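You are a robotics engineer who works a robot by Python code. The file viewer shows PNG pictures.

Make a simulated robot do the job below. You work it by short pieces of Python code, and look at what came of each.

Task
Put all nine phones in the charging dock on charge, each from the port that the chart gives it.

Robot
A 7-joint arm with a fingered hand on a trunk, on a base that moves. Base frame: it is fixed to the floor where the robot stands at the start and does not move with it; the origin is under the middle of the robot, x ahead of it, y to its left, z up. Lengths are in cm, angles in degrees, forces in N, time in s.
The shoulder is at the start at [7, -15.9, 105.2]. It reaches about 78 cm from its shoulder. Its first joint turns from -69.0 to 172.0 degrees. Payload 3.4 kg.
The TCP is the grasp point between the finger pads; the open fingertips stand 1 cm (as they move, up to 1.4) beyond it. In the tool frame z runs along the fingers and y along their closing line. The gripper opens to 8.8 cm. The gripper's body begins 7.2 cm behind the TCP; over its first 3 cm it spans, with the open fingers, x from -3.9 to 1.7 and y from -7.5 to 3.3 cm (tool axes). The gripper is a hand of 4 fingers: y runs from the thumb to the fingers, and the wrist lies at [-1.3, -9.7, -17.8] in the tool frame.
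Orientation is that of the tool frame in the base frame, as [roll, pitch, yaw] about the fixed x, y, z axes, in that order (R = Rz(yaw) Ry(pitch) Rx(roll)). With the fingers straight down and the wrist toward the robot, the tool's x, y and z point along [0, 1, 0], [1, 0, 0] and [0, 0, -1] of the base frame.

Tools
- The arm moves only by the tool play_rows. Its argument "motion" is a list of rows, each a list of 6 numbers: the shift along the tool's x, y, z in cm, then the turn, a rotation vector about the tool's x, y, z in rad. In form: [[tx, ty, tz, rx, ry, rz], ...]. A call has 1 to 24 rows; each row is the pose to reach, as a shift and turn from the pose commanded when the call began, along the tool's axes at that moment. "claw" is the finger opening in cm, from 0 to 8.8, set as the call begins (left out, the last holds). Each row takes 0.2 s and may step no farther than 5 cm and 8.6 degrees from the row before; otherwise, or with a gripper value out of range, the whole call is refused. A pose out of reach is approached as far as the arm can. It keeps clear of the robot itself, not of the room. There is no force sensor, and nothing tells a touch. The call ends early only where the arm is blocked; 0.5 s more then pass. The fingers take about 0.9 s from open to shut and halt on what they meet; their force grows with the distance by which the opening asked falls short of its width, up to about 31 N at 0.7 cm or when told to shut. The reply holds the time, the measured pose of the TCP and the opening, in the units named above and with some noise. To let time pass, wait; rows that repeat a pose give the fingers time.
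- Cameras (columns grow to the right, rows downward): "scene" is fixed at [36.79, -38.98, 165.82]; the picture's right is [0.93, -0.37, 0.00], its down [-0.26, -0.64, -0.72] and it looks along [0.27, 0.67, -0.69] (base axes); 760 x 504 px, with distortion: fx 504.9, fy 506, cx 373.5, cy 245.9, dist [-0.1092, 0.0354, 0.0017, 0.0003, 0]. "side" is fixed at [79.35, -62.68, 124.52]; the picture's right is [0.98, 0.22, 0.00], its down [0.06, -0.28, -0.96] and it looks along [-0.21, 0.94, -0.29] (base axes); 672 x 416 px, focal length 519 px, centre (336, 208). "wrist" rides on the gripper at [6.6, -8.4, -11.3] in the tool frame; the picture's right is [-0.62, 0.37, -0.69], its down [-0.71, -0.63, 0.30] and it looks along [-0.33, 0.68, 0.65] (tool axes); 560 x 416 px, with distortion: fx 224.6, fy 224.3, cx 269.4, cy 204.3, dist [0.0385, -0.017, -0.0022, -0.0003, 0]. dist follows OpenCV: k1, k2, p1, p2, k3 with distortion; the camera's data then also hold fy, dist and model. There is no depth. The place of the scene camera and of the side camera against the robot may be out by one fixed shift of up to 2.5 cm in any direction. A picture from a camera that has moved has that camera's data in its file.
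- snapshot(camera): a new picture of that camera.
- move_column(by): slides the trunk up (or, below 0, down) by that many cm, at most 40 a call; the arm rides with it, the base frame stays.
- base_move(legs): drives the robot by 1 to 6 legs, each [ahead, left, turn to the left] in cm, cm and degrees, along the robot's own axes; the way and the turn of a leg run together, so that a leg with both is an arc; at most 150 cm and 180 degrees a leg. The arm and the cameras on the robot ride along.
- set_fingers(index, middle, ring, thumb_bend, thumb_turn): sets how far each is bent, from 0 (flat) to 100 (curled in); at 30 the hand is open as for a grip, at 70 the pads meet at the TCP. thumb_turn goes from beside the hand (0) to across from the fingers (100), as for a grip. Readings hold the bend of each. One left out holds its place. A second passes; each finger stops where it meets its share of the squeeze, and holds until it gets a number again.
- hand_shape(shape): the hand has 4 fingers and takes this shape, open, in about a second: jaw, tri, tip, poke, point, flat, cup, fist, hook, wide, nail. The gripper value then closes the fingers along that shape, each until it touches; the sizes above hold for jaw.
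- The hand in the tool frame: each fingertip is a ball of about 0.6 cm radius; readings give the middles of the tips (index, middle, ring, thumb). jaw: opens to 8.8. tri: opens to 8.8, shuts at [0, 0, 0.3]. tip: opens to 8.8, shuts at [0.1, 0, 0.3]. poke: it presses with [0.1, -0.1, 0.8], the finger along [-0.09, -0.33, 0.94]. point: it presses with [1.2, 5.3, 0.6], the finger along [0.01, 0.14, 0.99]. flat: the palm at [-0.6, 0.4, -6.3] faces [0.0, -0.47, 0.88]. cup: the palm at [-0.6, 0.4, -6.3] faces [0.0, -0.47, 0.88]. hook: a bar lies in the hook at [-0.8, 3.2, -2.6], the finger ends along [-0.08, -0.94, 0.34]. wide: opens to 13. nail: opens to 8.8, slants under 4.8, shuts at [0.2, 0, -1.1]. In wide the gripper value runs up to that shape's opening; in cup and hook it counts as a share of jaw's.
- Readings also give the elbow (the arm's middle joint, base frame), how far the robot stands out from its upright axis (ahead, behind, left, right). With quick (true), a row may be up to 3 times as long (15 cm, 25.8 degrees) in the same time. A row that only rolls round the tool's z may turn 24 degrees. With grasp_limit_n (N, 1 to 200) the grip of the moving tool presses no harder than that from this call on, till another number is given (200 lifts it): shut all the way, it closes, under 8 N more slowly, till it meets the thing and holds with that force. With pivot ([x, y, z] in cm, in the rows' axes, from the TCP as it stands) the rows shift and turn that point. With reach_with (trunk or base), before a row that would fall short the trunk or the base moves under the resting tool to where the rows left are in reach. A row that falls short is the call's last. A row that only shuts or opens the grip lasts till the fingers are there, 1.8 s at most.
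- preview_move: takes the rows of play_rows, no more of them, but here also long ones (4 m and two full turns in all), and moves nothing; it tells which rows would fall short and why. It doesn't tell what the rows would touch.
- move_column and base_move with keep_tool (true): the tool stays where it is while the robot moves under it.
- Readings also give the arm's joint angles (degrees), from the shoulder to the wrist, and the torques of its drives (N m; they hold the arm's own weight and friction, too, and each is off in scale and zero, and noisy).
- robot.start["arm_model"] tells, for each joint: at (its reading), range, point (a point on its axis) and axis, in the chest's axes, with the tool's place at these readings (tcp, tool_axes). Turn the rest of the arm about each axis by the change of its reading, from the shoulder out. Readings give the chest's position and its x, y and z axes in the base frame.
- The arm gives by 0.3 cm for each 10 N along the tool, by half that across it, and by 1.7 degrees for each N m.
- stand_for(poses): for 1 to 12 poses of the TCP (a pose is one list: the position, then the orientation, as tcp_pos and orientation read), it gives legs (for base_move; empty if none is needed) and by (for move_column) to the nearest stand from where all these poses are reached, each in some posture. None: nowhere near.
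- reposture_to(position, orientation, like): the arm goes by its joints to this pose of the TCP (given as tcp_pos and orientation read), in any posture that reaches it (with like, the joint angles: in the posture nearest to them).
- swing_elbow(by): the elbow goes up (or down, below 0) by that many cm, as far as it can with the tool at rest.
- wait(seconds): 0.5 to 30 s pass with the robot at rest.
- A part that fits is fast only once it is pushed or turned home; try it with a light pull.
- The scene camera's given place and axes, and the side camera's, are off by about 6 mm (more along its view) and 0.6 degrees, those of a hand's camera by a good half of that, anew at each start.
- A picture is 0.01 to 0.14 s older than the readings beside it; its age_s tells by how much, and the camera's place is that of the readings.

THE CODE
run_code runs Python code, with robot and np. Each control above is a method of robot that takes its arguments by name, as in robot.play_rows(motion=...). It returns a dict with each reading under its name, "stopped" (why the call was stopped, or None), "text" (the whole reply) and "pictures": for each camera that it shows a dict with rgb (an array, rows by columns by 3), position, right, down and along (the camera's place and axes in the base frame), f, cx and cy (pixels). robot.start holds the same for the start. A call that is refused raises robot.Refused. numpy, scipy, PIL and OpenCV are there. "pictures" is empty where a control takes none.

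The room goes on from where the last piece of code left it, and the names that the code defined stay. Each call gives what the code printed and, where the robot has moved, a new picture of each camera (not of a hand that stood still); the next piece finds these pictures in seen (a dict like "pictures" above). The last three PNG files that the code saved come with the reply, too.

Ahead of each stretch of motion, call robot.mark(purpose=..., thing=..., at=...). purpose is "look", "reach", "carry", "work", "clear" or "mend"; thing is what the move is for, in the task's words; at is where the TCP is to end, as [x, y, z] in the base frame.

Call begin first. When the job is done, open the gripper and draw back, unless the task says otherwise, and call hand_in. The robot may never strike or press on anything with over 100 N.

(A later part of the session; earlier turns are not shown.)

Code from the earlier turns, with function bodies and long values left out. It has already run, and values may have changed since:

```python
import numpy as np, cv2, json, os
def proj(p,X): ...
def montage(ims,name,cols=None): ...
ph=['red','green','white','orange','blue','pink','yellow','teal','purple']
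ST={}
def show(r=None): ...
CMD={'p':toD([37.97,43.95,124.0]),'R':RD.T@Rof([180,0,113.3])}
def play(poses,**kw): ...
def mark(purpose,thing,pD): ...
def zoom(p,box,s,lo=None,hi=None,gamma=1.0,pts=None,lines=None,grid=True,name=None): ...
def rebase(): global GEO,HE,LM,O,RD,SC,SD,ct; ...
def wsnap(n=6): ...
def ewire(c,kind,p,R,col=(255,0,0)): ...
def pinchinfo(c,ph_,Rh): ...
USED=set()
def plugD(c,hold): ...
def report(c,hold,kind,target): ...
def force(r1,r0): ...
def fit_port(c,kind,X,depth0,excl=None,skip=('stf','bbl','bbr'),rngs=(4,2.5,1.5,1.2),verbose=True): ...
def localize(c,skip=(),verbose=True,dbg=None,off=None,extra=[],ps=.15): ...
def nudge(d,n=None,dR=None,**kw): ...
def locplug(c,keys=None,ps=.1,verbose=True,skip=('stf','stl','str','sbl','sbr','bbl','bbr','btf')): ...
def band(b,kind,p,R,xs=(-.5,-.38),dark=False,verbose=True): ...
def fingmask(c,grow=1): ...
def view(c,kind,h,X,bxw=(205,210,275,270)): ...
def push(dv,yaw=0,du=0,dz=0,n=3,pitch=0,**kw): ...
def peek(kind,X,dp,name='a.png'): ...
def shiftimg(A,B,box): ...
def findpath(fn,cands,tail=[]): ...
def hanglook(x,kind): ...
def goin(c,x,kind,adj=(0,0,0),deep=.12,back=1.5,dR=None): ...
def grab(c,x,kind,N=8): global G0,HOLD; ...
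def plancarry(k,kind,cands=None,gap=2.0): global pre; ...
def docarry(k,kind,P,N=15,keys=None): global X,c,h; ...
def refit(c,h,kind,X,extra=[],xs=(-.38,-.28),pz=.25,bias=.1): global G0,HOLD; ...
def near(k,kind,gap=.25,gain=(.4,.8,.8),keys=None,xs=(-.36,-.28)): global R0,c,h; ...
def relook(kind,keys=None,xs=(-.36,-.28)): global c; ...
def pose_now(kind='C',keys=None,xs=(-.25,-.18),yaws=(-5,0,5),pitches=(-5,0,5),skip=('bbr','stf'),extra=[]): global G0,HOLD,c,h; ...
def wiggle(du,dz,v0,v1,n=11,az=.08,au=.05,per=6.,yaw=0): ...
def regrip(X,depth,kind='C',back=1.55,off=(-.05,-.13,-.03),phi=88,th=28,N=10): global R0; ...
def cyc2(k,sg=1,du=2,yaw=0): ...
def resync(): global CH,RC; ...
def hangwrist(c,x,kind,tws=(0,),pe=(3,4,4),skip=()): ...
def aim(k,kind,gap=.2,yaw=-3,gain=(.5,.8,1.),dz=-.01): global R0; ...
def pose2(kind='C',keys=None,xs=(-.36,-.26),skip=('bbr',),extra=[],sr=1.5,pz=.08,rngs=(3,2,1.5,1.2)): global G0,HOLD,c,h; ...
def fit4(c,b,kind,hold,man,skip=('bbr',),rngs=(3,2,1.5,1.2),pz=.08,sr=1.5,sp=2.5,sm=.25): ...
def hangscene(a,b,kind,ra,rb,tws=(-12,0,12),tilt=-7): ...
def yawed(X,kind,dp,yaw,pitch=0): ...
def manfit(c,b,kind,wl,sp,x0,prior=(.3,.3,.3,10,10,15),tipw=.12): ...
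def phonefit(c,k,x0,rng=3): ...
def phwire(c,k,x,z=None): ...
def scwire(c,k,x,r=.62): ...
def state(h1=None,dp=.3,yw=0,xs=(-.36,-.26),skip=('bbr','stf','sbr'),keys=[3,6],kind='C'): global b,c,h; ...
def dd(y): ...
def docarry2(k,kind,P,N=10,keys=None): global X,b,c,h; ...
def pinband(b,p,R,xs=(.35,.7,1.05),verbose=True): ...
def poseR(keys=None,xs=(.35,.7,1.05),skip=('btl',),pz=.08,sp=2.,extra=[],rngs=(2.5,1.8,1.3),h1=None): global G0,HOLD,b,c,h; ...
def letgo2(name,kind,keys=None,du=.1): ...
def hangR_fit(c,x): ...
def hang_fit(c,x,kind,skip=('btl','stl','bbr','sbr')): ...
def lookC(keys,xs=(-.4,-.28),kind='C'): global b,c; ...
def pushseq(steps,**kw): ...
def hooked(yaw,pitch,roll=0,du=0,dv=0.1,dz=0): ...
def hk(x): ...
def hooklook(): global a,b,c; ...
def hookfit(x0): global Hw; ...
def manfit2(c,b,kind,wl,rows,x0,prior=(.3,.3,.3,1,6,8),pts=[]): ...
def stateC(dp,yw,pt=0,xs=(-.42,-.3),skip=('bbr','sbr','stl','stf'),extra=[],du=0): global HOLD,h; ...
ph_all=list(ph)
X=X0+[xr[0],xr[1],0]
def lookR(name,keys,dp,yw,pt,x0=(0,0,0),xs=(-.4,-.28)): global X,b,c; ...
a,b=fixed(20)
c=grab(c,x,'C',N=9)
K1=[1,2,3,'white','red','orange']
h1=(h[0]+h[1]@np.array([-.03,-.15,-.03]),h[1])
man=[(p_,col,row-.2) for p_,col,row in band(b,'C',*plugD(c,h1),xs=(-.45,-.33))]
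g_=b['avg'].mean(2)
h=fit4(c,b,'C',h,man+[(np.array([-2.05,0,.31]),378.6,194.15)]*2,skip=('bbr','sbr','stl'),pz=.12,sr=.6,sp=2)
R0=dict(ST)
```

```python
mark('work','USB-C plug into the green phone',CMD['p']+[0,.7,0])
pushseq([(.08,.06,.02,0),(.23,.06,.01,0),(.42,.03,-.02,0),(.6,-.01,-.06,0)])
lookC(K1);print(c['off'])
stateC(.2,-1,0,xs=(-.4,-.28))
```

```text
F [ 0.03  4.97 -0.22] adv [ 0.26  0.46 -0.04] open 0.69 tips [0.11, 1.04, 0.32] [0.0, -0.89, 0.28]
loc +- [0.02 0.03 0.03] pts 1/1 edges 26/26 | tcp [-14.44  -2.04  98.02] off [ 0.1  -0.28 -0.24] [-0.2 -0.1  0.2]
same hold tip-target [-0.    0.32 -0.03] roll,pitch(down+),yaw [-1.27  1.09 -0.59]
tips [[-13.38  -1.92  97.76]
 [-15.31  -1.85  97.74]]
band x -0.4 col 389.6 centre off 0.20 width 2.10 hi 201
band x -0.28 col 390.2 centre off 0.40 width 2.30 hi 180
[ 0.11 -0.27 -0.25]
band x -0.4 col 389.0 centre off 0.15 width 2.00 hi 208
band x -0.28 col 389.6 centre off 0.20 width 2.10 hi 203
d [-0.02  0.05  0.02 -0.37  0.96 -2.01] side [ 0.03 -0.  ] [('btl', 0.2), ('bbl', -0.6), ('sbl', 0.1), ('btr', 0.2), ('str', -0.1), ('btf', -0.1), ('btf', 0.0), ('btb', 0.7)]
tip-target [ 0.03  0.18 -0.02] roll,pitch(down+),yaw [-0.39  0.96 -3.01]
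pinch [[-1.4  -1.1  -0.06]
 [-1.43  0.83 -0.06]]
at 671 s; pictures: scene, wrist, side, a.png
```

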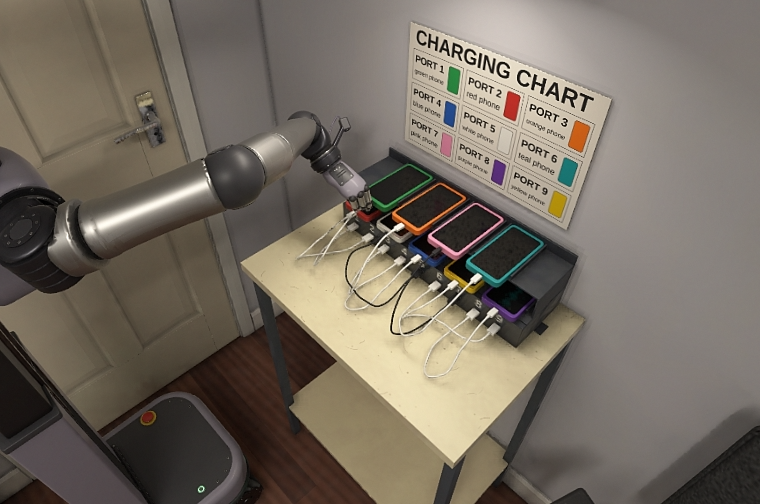

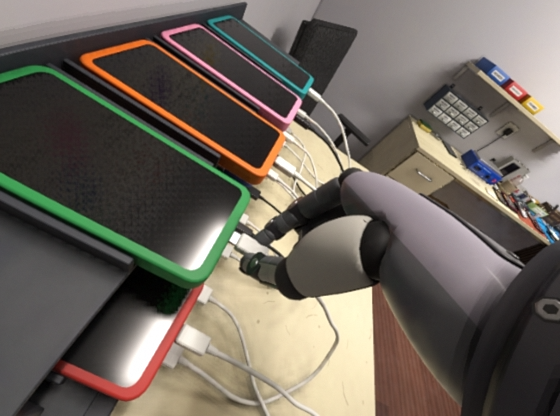

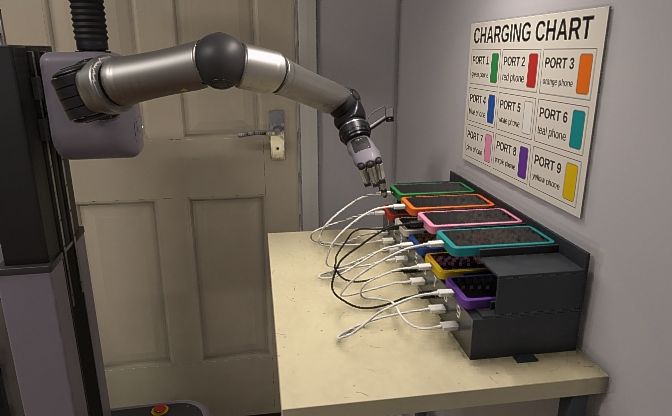

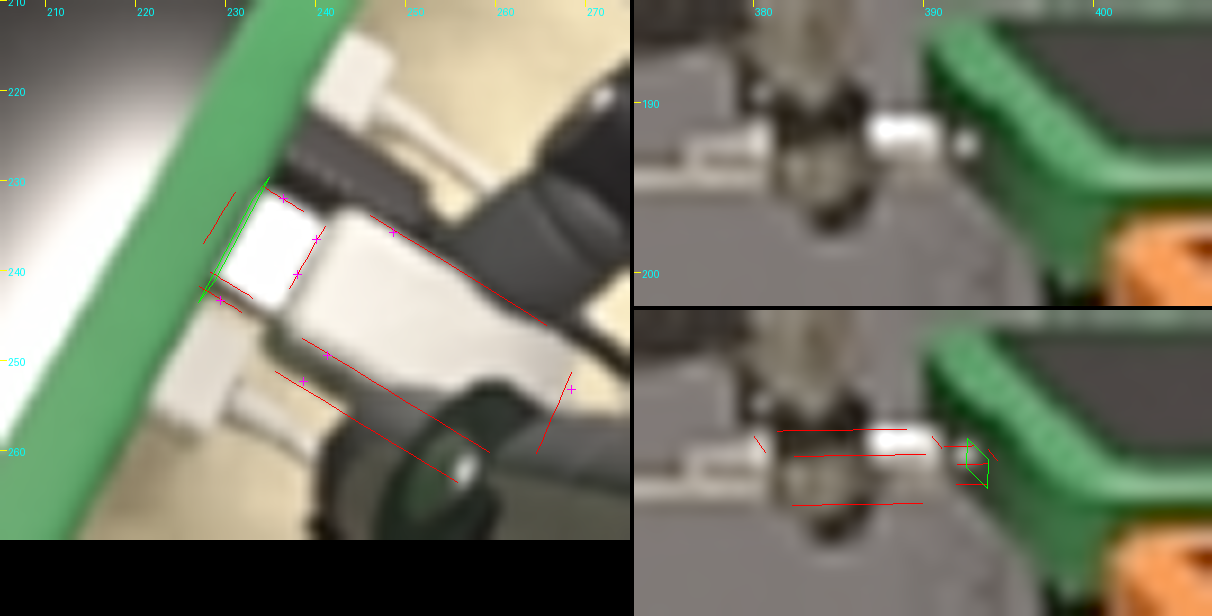

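```python
pushseq([(.05,-.04,0,0),(.16,-.08,-.02,-.5),(.3,-.1,-.03,-1)],claw=0,grasp_limit_n=16)
lookC(K1);print(c['off'])
stateC(.28,-1,0,xs=(-.4,-.28))
```

```text
F [ 0.11  6.8  -0.16] adv [ 0.14  0.65 -0.13] open 0.68 tips [0.11, 1.04, 0.32] [-0.12, -0.72, 0.3]
loc +- [0.02 0.02 0.03] pts 1/1 edges 24/24 | tcp [-14.41  -1.87  97.96] off [ 0.24 -0.41 -0.27] [-0.34 -0.02  0.05]
same hold tip-target [ 0.11  0.35 -0.09] roll,pitch(down+),yaw [-0.34  1.11 -4.17]
tips [[-13.34  -1.77  97.69]
 [-15.12  -1.79  97.62]]
band x -0.4 col 389.8 centre off -0.10 width 2.10 hi 220
band x -0.28 col 390.4 centre off -0.05 width 2.20 hi 206
[ 0.25 -0.4  -0.28]
band x -0.4 col 389.4 centre off 0.30 width 2.10 hi 229
band x -0.28 col 390.0 centre off 0.30 width 2.10 hi 217
d [ 0.02  0.01 -0.02 -0.46 -0.12 -1.28] side [-0.01 -0.01] [('btl', 0.2), ('bbl', -0.7), ('sbl', 0.1), ('btr', 0.2), ('str', -0.2), ('btf', -0.3), ('btf', 0.2), ('btb', 0.0)]
tip-target [ 0.05  0.3  -0.01] roll,pitch(down+),yaw [-0.46 -0.13 -2.28]
pinch [[-1.38 -1.1  -0.09]
 [-1.47  0.67 -0.15]]
at 672 s; pictures: scene, wrist, side, a.png
```

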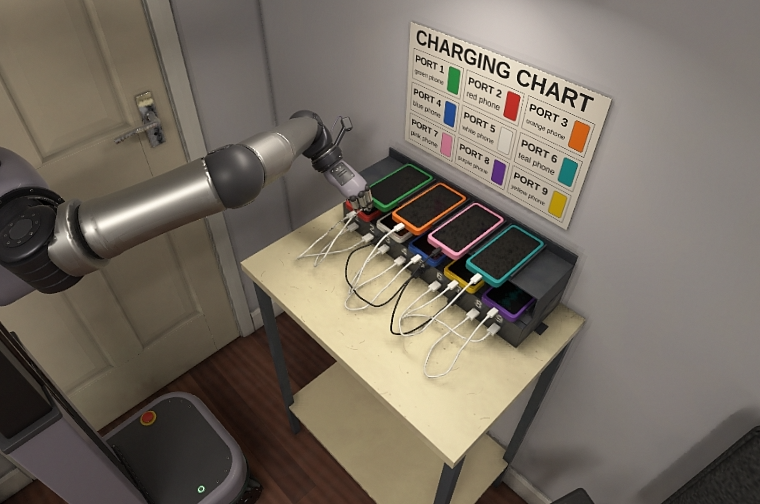

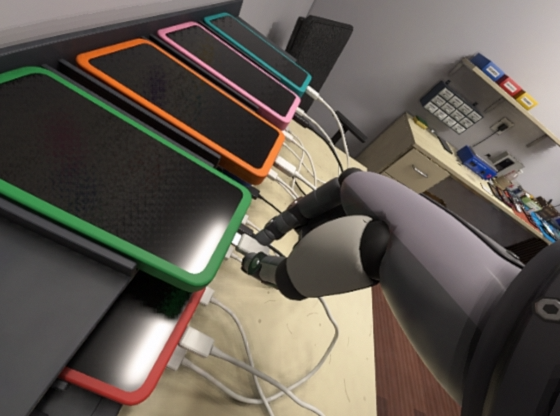

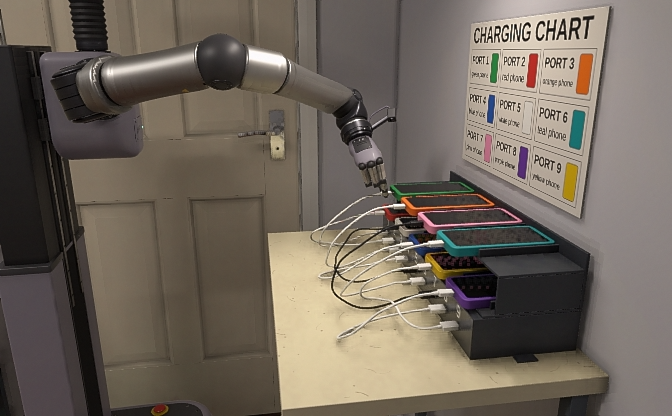

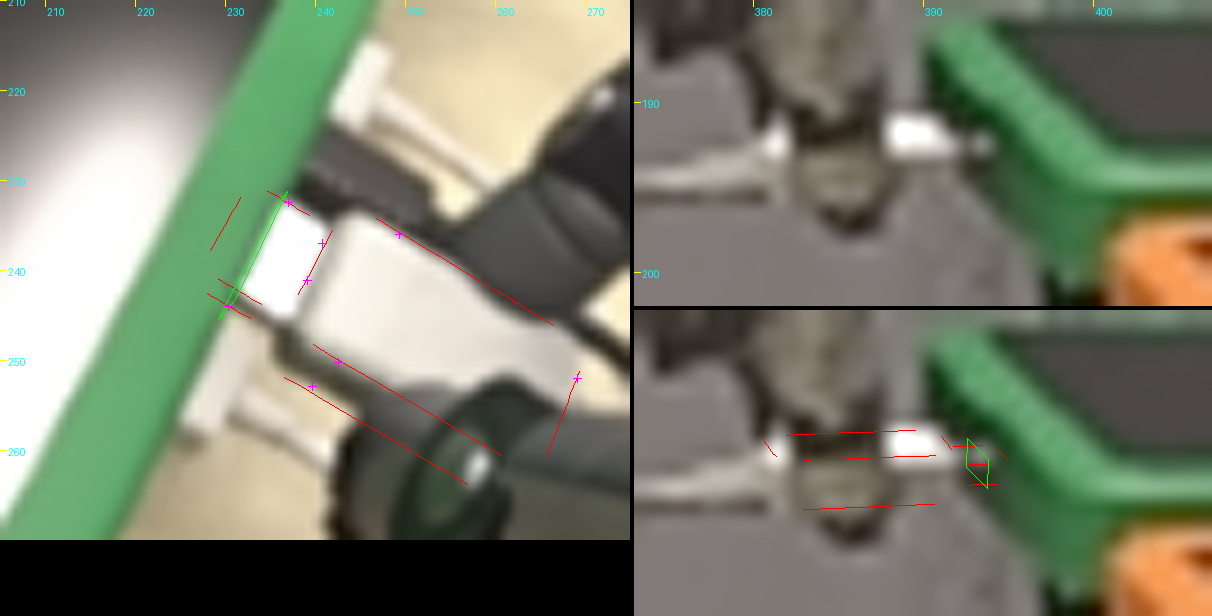

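```python
push(.55,du=-.1,dz=-.02,yaw=-1,claw=0,grasp_limit_n=23)
lookC(K1);print(c['off'])
stateC(.5,-1,0,xs=(-.35,-.25))
```

```text
F [-0.36  8.47 -0.43] adv [ 0.1   1.12 -0.13] open 0.62 tips [0.11, 1.04, 0.32] [-0.12, -0.72, 0.3]
loc +- [0.02 0.02 0.03] pts 1/1 edges 26/26 | tcp [-14.48  -1.41  97.92] off [ 0.27 -0.5  -0.29] [-0.07  0.02 -0.02]
same hold tip-target [ 0.01  0.76 -0.04] roll,pitch(down+),yaw [-0.38 -0.4  -3.33]
tips [[-13.42  -1.33  97.65]
 [-15.19  -1.31  97.58]]
band x -0.4 col 391.7 centre off 0.10 width 2.10 hi 211
band x -0.28 col 392.3 centre off 0.25 width 2.00 hi 192
[ 0.27 -0.49 -0.3 ]
band x -0.35 col 390.7 centre off 0.30 width 2.10 hi 228
band x -0.25 col 391.2 centre off 0.25 width 2.20 hi 220
d [ 0.16 -0.03 -0.05  0.14 -1.6   1.23] side [-0.01  0.03] [('btl', 0.0), ('bbl', -0.5), ('btr', 0.4), ('btf', 0.0), ('btf', 0.1), ('btb', -0.5)]
tip-target [-0.02  0.66  0.01] roll,pitch(down+),yaw [ 0.12 -1.61  0.23]
pinch [[-1.35 -0.99 -0.09]
 [-1.33  0.78 -0.17]]
at 673 s; pictures: scene, wrist, side, a.png
```

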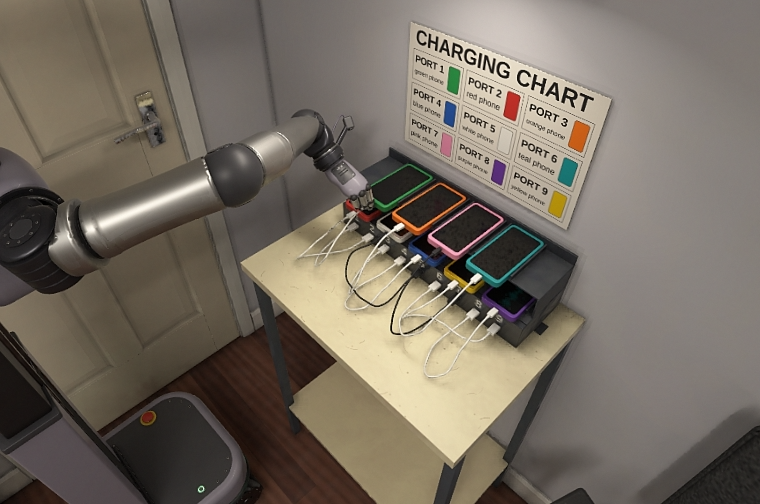

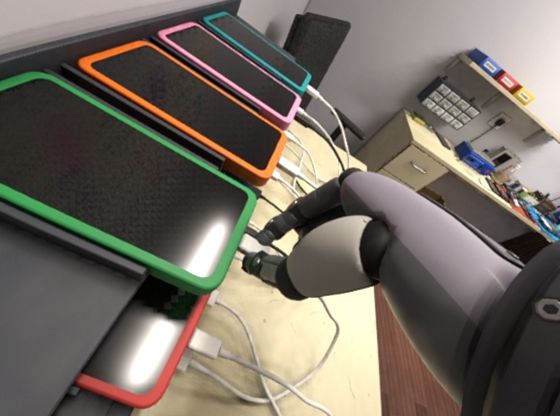

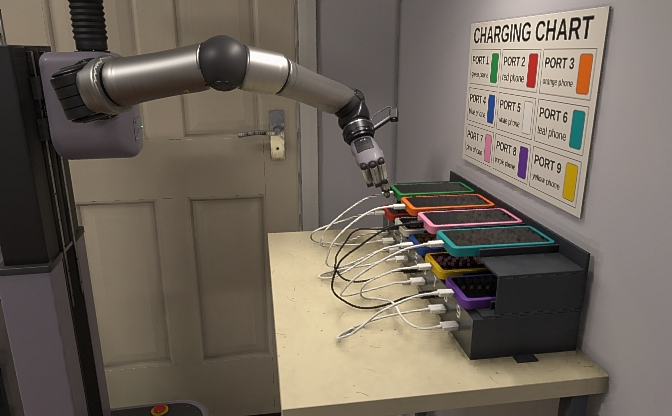

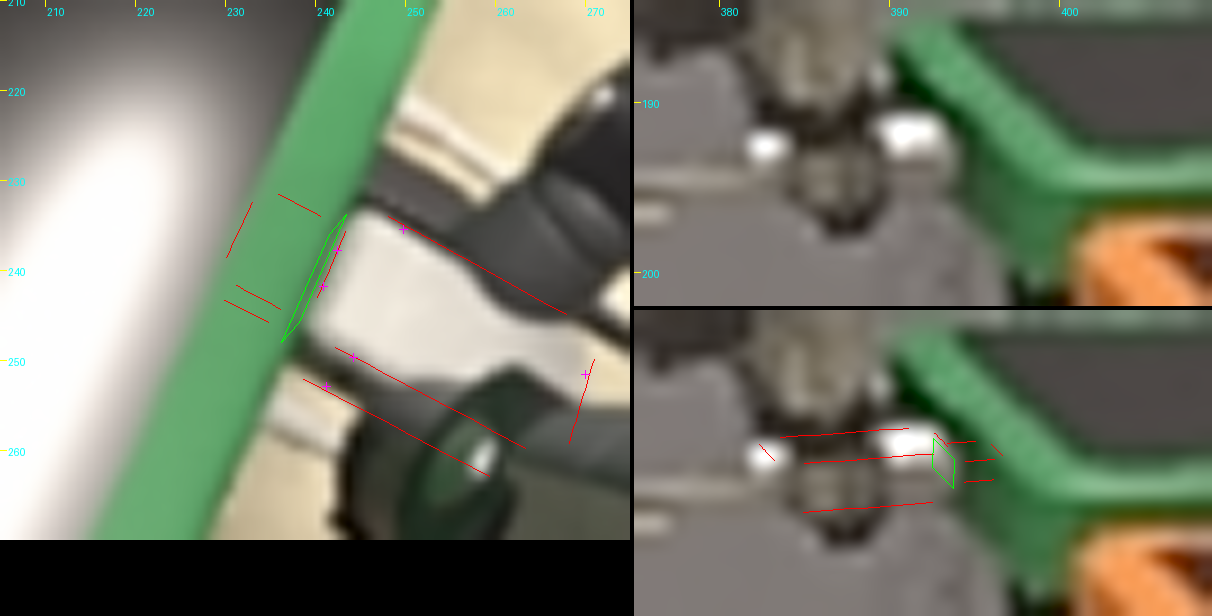

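```python
push(.7,du=-.16,dz=-.03,yaw=-1.5,claw=0,grasp_limit_n=28)
lookR('green',K1,.66,-1,0,xs=(-.35,-.25))
```

```text
F [-1.27 16.11 -0.86] adv [ 0.03  1.39 -0.03] open 0.59 tips [0.11, 1.04, 0.32] [-0.28, -0.74, 0.1]
loc +- [0.06 0.03 0.04] pts 1/1 edges 16/16 | tcp [-14.59  -1.1   98.04] off [ 0.33 -0.88 -0.14] [-0.29 -0.33  0.01]
green shift u,v,yaw [-0.04  0.05 -0.05] +- [0.02 0.01 0.17] 12 [[0.0, 0.7], [0.9, 0.7], [1.8, 0.7], [2.5, 0.7], [-3.4, 6.0], [-3.4, 9.0], [3.4, 1.6], [3.4, 2.2], [3.4, 2.9], [3.4, 3.8], [3.4, 6.0], [3.4, 9.0]]
green shift u,v,yaw [-0.04  0.05 -0.08] +- [0.02 0.01 0.16] 12 [[0.0, 0.7], [0.9, 0.7], [1.8, 0.7], [2.5, 0.7], [-3.4, 6.0], [-3.4, 9.0], [3.4, 1.6], [3.4, 2.2], [3.4, 2.9], [3.4, 3.8], [3.4, 6.0], [3.4, 9.0]]
band x -0.35 col 391.7 centre off -0.05 width 2.00 hi 201
band x -0.25 col 392.2 centre off 0.05 width 1.80 hi 199
d [-0.02 -0.01  0.02  0.09 -0.55  0.08] side [ 0.1 -0. ] [('btl', 0.0), ('bbl', -0.6), ('btr', 0.0), ('btr', 0.4), ('btb', 0.0)]
tip-target [0.01 0.64 0.04] roll,pitch(down+),yaw [ 0.09 -0.55 -0.92]
pinch [[-1.08 -0.96 -0.05]
 [-1.26  0.86  0.01]]
tips [[-13.5   -1.05  97.76]
 [-15.33  -1.21  97.82]] X [-14.44   0.06  97.79] cam [-22.16   2.59 110.33] off [ 0.35 -0.88 -0.16]
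at 674 s; pictures: scene, wrist, side, a.png
```

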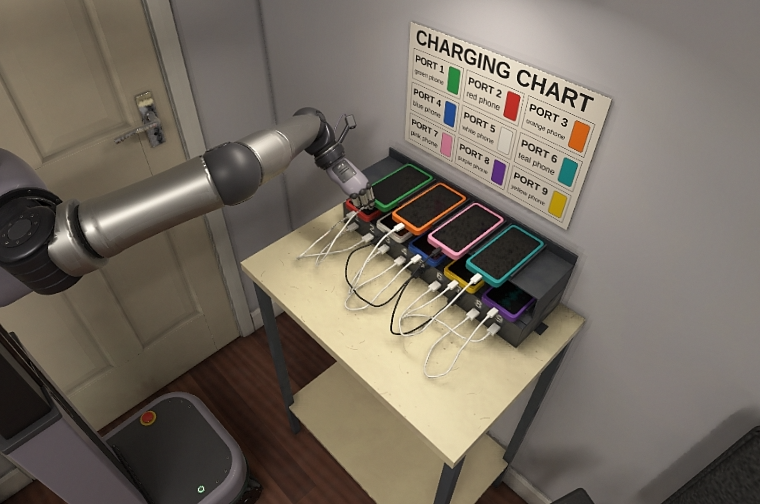

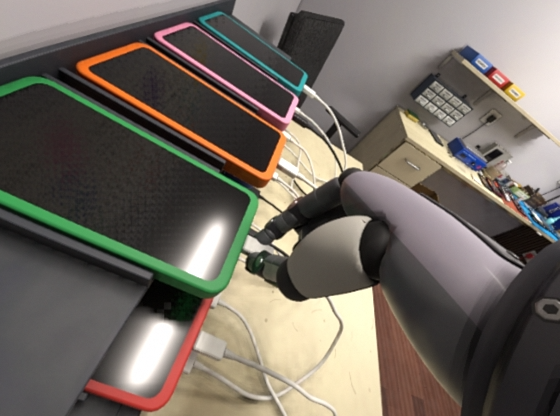

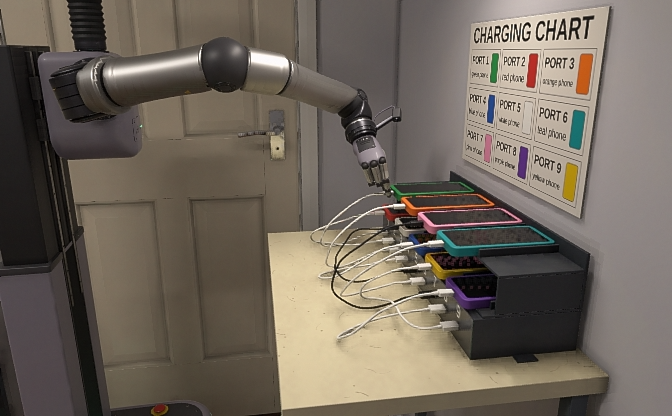

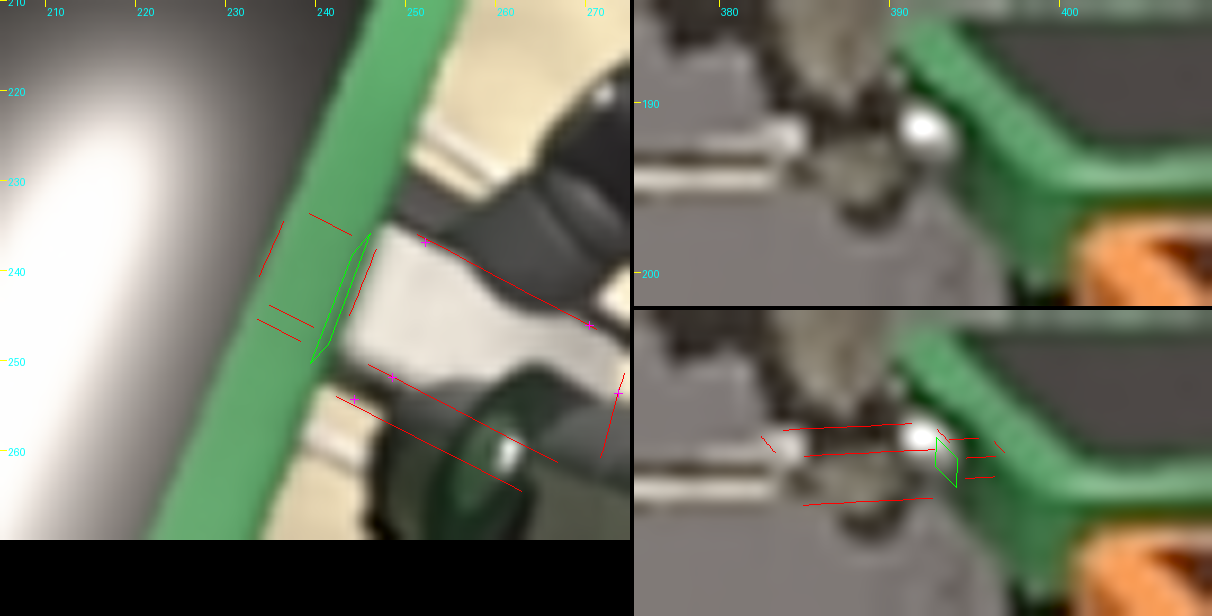

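```python
mark('work','light pull on the plug in the green phone',CMD['p']+[.27,-1.4,.12])
push(-1.4,du=.27,dz=.12,yaw=3.5,claw=0,grasp_limit_n=11)
lookR('green',K1,.64,-1,0,xs=(-.35,-.25))
```

```text
F [0.84 0.08 1.48] adv [0.05 0.91 0.1 ] open 0.61 tips [0.11, 1.04, 0.32] [0.16, -0.81, 0.27]
loc +- [0.05 0.03 0.04] pts 1/1 edges 13/13 | tcp [-14.52  -1.53  98.  ] off [ 0.12  0.07 -0.3 ] [ 0.17 -0.24  0.18]
green shift u,v,yaw [-0.03  0.05 -0.18] +- [0.02 0.01 0.17] 12 [[0.9, 0.7], [1.8, 0.7], [2.5, 0.7], [-3.4, 3.8], [-3.4, 6.0], [-3.4, 9.0], [3.4, 1.6], [3.4, 2.2], [3.4, 2.9], [3.4, 3.8], [3.4, 6.0], [3.4, 9.0]]
green shift u,v,yaw [-0.03  0.05 -0.2 ] +- [0.02 0.01 0.18] 12 [[0.9, 0.7], [1.8, 0.7], [2.5, 0.7], [-3.4, 3.8], [-3.4, 6.0], [-3.4, 9.0], [3.4, 1.6], [3.4, 2.2], [3.4, 2.9], [3.4, 3.8], [3.4, 6.0], [3.4, 9.0]]
band x -0.35 col 391.6 centre off -0.00 width 1.90 hi 201
band x -0.25 col 392.1 centre off 0.10 width 1.90 hi 201
d [ 0.    0.03  0.   -0.04 -0.61 -0.72] side [ 0.1  -0.01] [('btl', 0.1), ('bbl', -0.7), ('btr', 0.3)]
tip-target [-0.    0.64  0.03] roll,pitch(down+),yaw [-0.04 -0.61 -1.72]
pinch [[-1.43 -1.04 -0.05]
 [-1.28  0.8  -0.  ]]
tips [[-13.46  -1.41  97.75]
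 [-15.3   -1.2   97.79]] X [-14.44   0.07  97.79] cam [-22.31   1.57 110.35] off [ 0.12  0.09 -0.3 ]
at 676 s; pictures: scene, wrist, side, a.png
```

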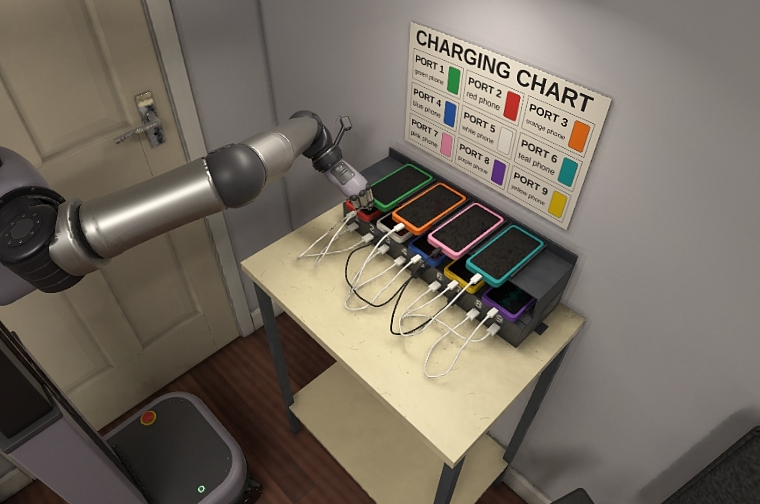

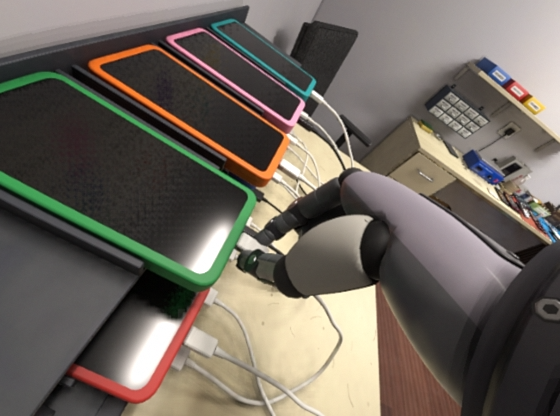

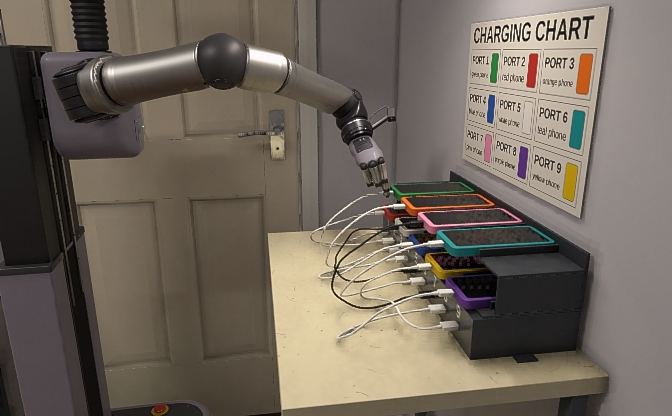

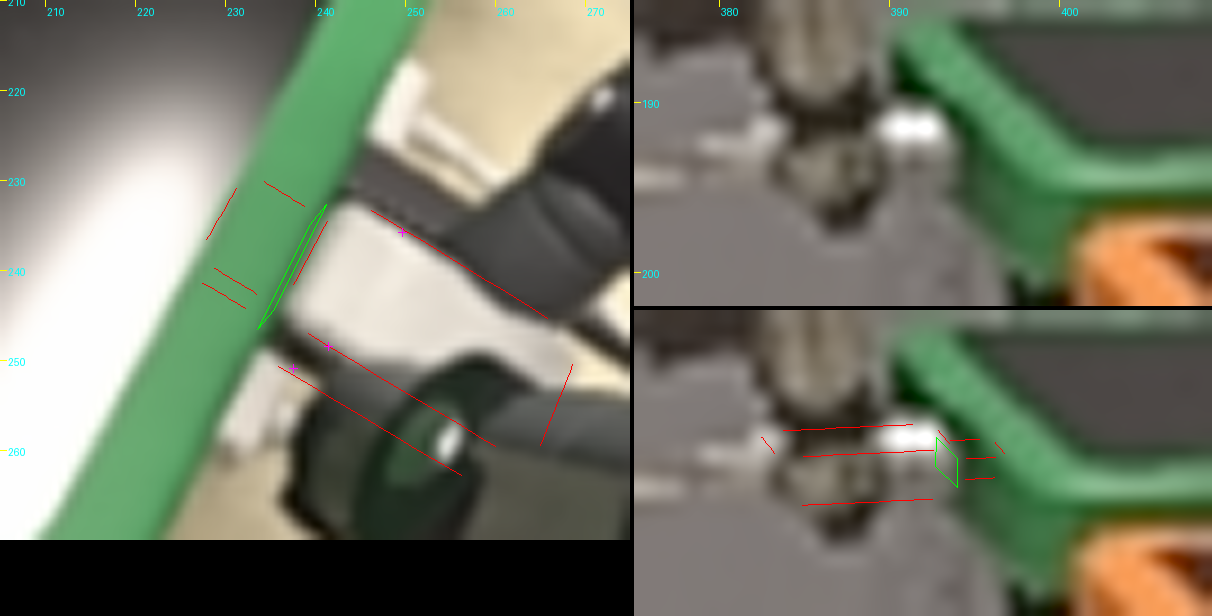

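```python
push(-.35,n=2)
lookR('green',K1,.64,-1,0,x0=(-.03,-.05,0),xs=(-.35,-.25))
```

```text
F [ 1.24 -3.3   0.76] adv [ 0.14  0.64 -0.21] open 0.73 tips [0.08, 0.89, 0.3] [0.32, -0.98, 0.32]
loc +- [0.05 0.03 0.04] pts 1/1 edges 15/15 | tcp [-14.48  -1.95  97.95] off [ 0.16  0.01 -0.35] [ 0.15 -0.18  0.15]
green shift u,v,yaw [ 0.08 -0.05  0.16] +- [0.02 0.5  0.25] 8 [[-3.4, 3.8], [-3.4, 6.0], [3.4, 1.6], [3.4, 2.2], [3.4, 2.9], [3.4, 3.8], [3.4, 6.0], [3.4, 9.0]]
green shift u,v,yaw [ 0.08 -0.05  0.1 ] +- [0.02 0.5  0.17] 9 [[-3.4, 3.8], [-3.4, 6.0], [-3.4, 9.0], [3.4, 1.6], [3.4, 2.2], [3.4, 2.9], [3.4, 3.8], [3.4, 6.0], [3.4, 9.0]]
band x -0.35 col 391.3 centre off 0.40 width 2.10 hi 188
band x -0.25 col 391.8 centre off 0.50 width 1.90 hi 141
d [-0.01  0.14 -0.06  0.4  -0.84 -8.82] side [ 0.08 -0.01] [('btl', 0.0), ('btl', -0.1), ('bbl', -0.7), ('btr', 0.2), ('btr', 0.5)]
tip-target [ 0.19  0.63 -0.03] roll,pitch(down+),yaw [ 0.47 -0.81 -9.82]
pinch [[-1.65 -0.98 -0.02]
 [-1.56  0.9   0.01]]
tips [[-13.57  -1.85  97.7 ]
 [-15.41  -1.44  97.74]] X [-14.33  -0.03  97.79] cam [-22.26   1.16 110.3 ] off [ 0.17  0.02 -0.35]
at 677 s; pictures: scene, wrist, side, a.png
```

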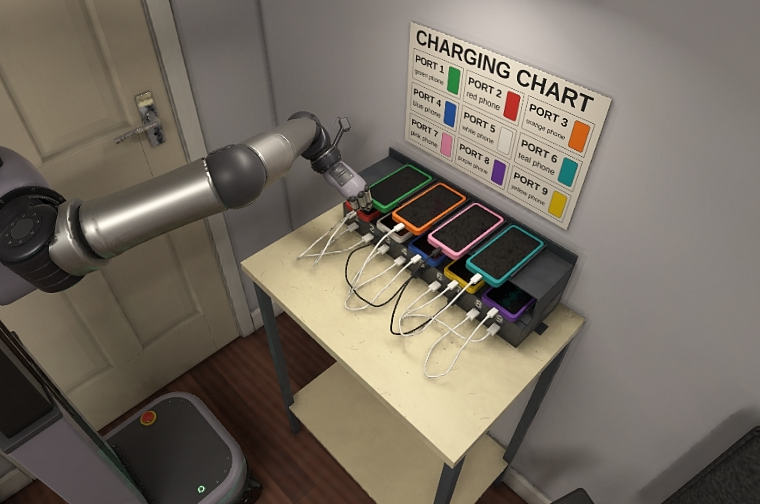

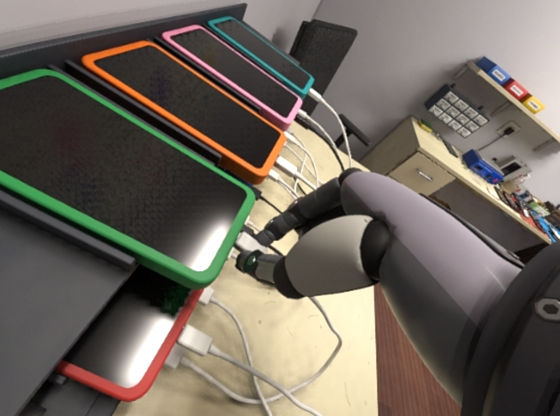

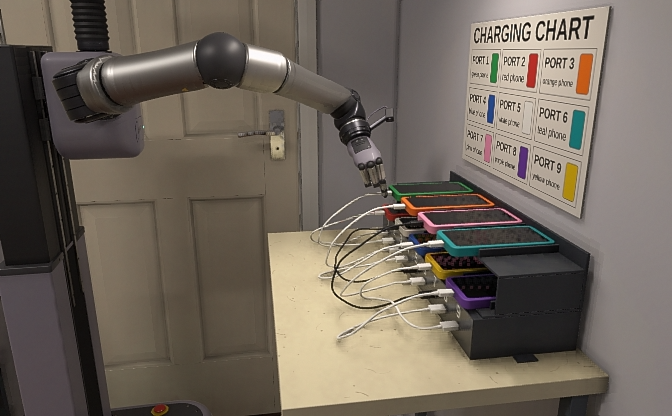

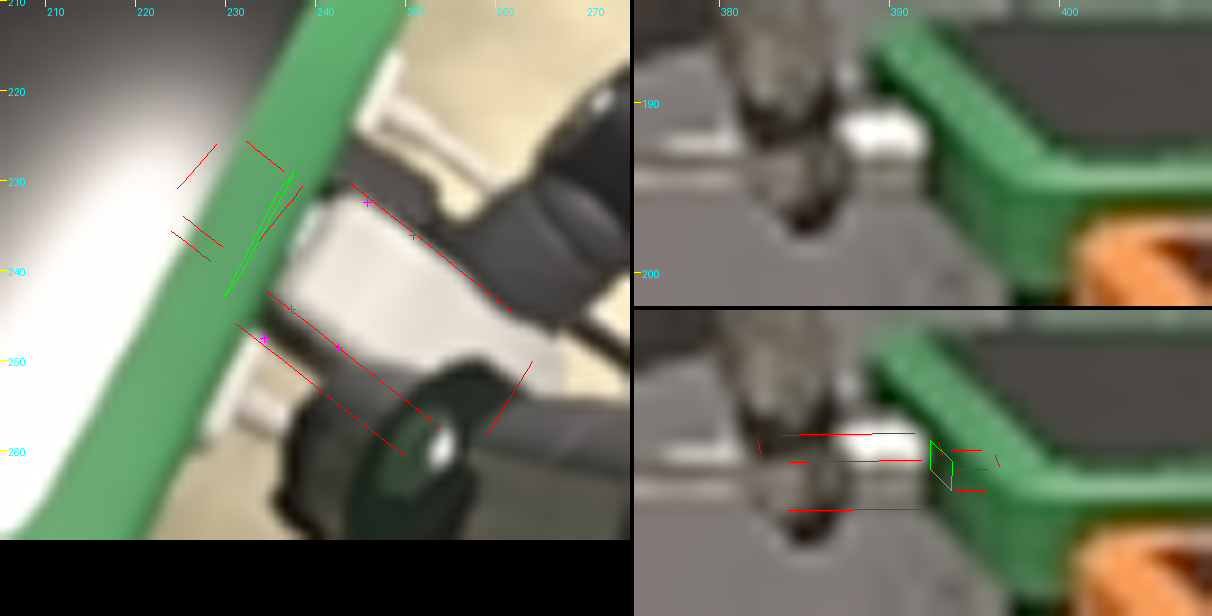

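```python
mark('work','USB-C plug into the green phone',CMD['p']+[-.25,1.7,-.12])
pushseq([(.35,.0,0,0),(.75,-.03,-.02,-.5),(1.15,-.12,-.07,-1.5),(1.5,-.2,-.11,-2.5),(1.75,-.25,-.13,-3)],claw=0,grasp_limit_n=27)
lookR('green',K1,.65,-1,0,x0=(-.03,.05,0),xs=(-.35,-.25))
```

```text
F [-2.6  12.16 -1.48] adv [ 0.17  1.51 -0.08] open 0.51 tips [-0.02, 1.04, 0.4] [-0.35, -0.7, 0.13]
loc +- [0.06 0.03 0.04] pts 1/1 edges 15/15 | tcp [-14.55  -1.06  97.95] off [ 0.35 -0.84 -0.22] [-0.06 -0.35 -0.44]
green shift u,v,yaw [ 0.    0.06 -0.24] +- [0.02 0.01 0.17] 12 [[0.0, 0.7], [0.9, 0.7], [1.8, 0.7], [2.5, 0.7], [-3.4, 6.0], [-3.4, 9.0], [3.4, 1.6], [3.4, 2.2], [3.4, 2.9], [3.4, 3.8], [3.4, 6.0], [3.4, 9.0]]
green shift u,v,yaw [ 0.    0.06 -0.23] +- [0.02 0.01 0.16] 12 [[0.0, 0.7], [0.9, 0.7], [1.8, 0.7], [2.5, 0.7], [-3.4, 6.0], [-3.4, 9.0], [3.4, 1.6], [3.4, 2.2], [3.4, 2.9], [3.4, 3.8], [3.4, 6.0], [3.4, 9.0]]
band x -0.35 col 391.7 centre off 0.25 width 2.00 hi 189
band x -0.25 col 392.2 centre off 0.30 width 1.90 hi 201
d [ 0.02  0.02 -0.02  0.27 -0.34 -2.42] side [0.05 0.01] [('btl', -0.0), ('bbl', -0.5), ('btr', 0.1), ('btr', 0.7), ('btb', -0.0)]
tip-target [ 0.07  0.67 -0.01] roll,pitch(down+),yaw [ 0.27 -0.33 -3.42]
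pinch [[-1.14 -0.94 -0.18]
 [-1.37  0.84 -0.07]]
tips [[-13.5   -1.11  97.59]
 [-15.29  -1.23  97.71]] X [-14.4    0.07  97.79] cam [-22.16   2.56 110.28] off [ 0.34 -0.85 -0.21]
at 679 s; pictures: scene, wrist, side, a.png
```

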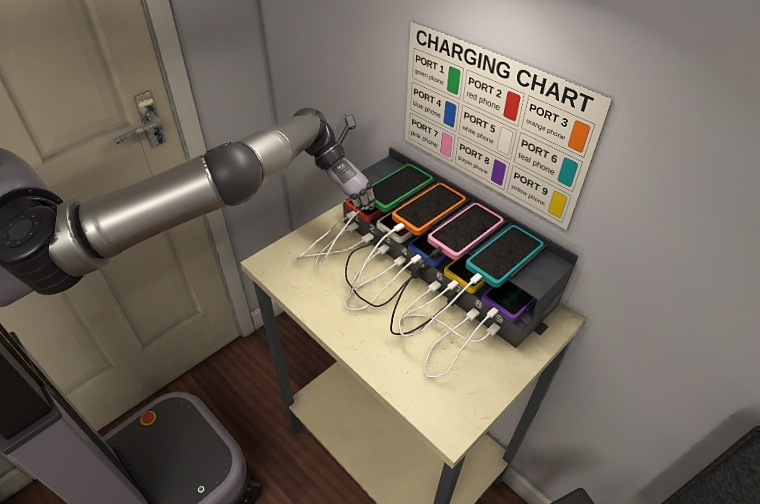

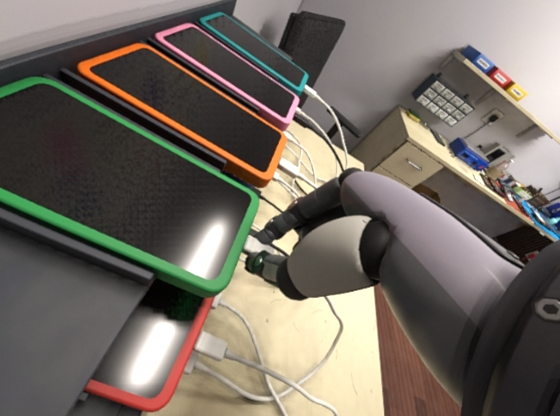

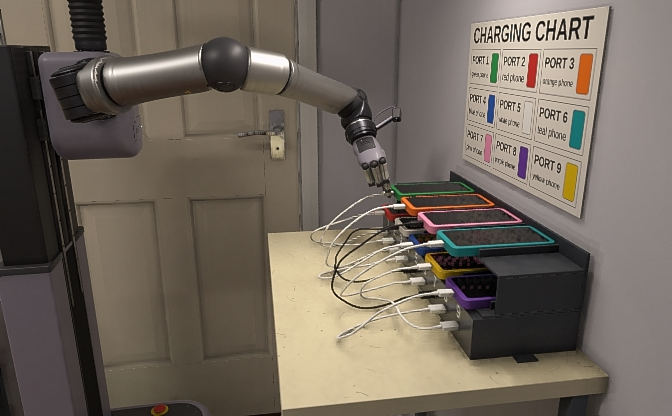

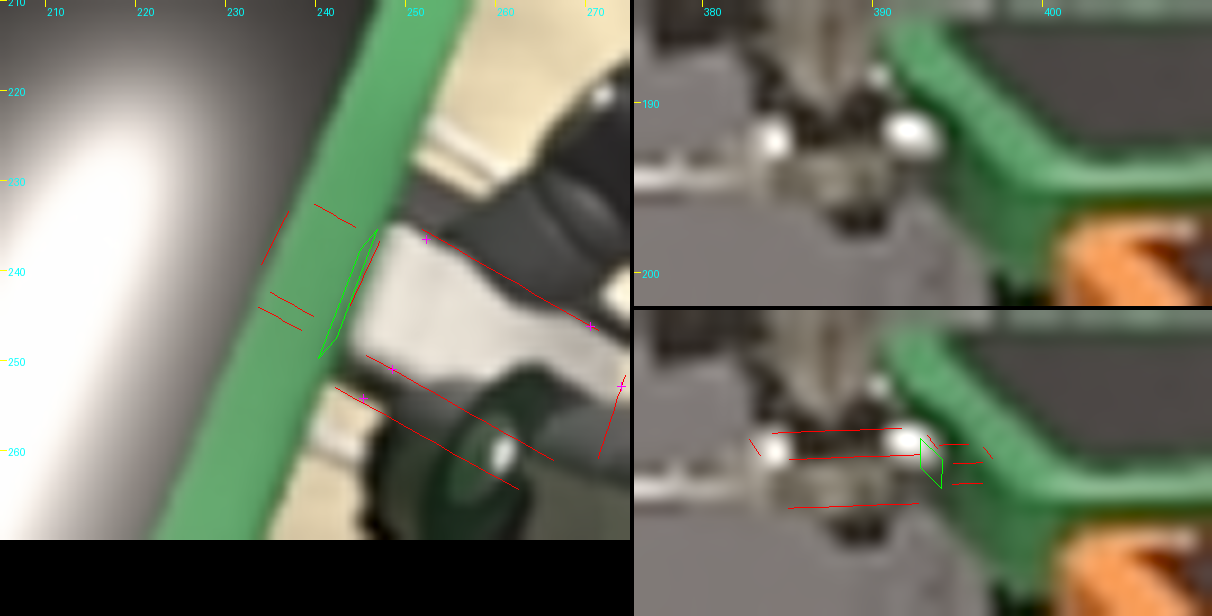

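```python
pushseq([(.15,.05,.02,0),(.3,.09,.03,0)])
c_=peek('C',X,.66,name='b.png')
p0,R_=CMD['p'].copy(),CMD['R'].copy()
mark('clear','plug in the green phone',p0+[.2,-3.4,1.2])
pushseq([(-.55,.08,.04,1),(-1.1,.17,.08,2.5)],claw=0,grasp_limit_n=12)
p0,R_=CMD['p'].copy(),CMD['R'].copy()
play([(p0,R_),(p0+[0,-.25,.05],R_),(p0+[0,-1.1,.55],R_),(p0+[0,-2.3,1.2],R_)],claw=2.0,grasp_limit_n=12);show();USED.add('green')
def jointlook(name,keys,x0=(0,0,0),n=16,kind='C',fresh=True,sc=20,out='a.png'):
    global c
    if fresh:
        ph[:]=[k for k in ph_all if k!=name]
        c=localize(wsnap(n),off=np.array([.1,-.1,-.3]));c=locplug(c,keys=keys);ph[:]=ph_all
    xr=phonefit(c,name,x0);xr=phonefit(c,name,xr,rng=2);Xn=LM[name]+[xr[0],xr[1],0]
    x_,p_=fit_port(c,kind,Xn,.62,fingmask(c),skip=('stf','stl','str','sbl','sbr','bbr','sl','sr','sf'),rngs=(2.5,1.8,1.3))
    uv=proj(c,Xn)[0];bx=(uv[0]-14,uv[1]-16,uv[0]+36,uv[1]+30)
    montage([zoom(c,bx,12,gamma=.9),zoom(c,bx,12,gamma=.9,lines=ewire(c,kind,*p_)+phwire(c,name,xr,z=(0,)),pts=[m[2] for m in c['M']])],out,2);print('cam',c['position']);return Xn,p_
Xg,pg=jointlook('green',K1,x0=(0,.05,0))
```

```text
F [-2.75 15.53 -0.99] adv [ 0.03  1.68 -0.01] open 0.5 tips [-0.06, 1.04, 0.37] [-0.44, -0.64, 0.03]
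F [-0.58  3.08  0.69] adv [ 0.05  1.35 -0.05] open 0.58 tips [-0.03, 1.01, 0.27] [0.11, -0.92, 0.33]
t 683.3 tcpD [-14.65  -2.95  99.43] ori [179.9, -19.5, 15.4] open 2.0 stopped None 
 q [107.7, 33.8, 57.9, 80.1, 71.8, 90.7, -30.4] tau [14.24, -1.52, 4.59, -2.59, -0.38, 0.27, -0.14] 
 tips [[0.01, 1.63, 0.31], [-0.73, -0.31, -3.94], [-2.09, -0.62, -4.68], [-0.02, -1.58, 0.28]] bend [60.0, 93.0, 95.0, 62.0, 100.0] elbow [ -8.66 -32.02 123.92] chest [-0.81, 33.73, 117.92]
loc +- [0.09 0.03 0.09] pts 0/0 edges 14/14 | tcp [-14.67  -3.25  99.24] off [-0.04  0.06 -0.24] [-0.    0.11  0.01]
with plugs 33 shift [ 0.11  0.02 -0.11] +- [0.03 0.03 0.02] off [ 0.08  0.08 -0.34]
green shift u,v,yaw [-0.05  0.03 -0.5 ] +- [0.02 0.01 0.16] 14 [[0.0, 0.7], [0.9, 0.7], [1.8, 0.7], [2.5, 0.7], [-3.4, 2.9], [-3.4, 3.8], [-3.4, 6.0], [-3.4, 9.0], [3.4, 1.6], [3.4, 2.2], [3.4, 2.9], [3.4, 3.8], [3.4, 6.0], [3.4, 9.0]]
green shift u,v,yaw [-0.04  0.02 -0.4 ] +- [0.02 0.01 0.29] 12 [[0.9, 0.7], [1.8, 0.7], [2.5, 0.7], [-3.4, 2.9], [-3.4, 3.8], [-3.4, 6.0], [3.4, 1.6], [3.4, 2.2], [3.4, 2.9], [3.4, 3.8], [3.4, 6.0], [3.4, 9.0]]
depth,du,dz,roll,pitch,yaw [ 0.69 -0.02 -0.01  0.31 -0.16  0.25] +- [0.01 0.03 0.03 1.27 2.46 1.35] rms 0.30 13
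cam [-22.24  -0.01 111.52]
at 683 s; pictures: scene, wrist, side, b.png, a.png
```

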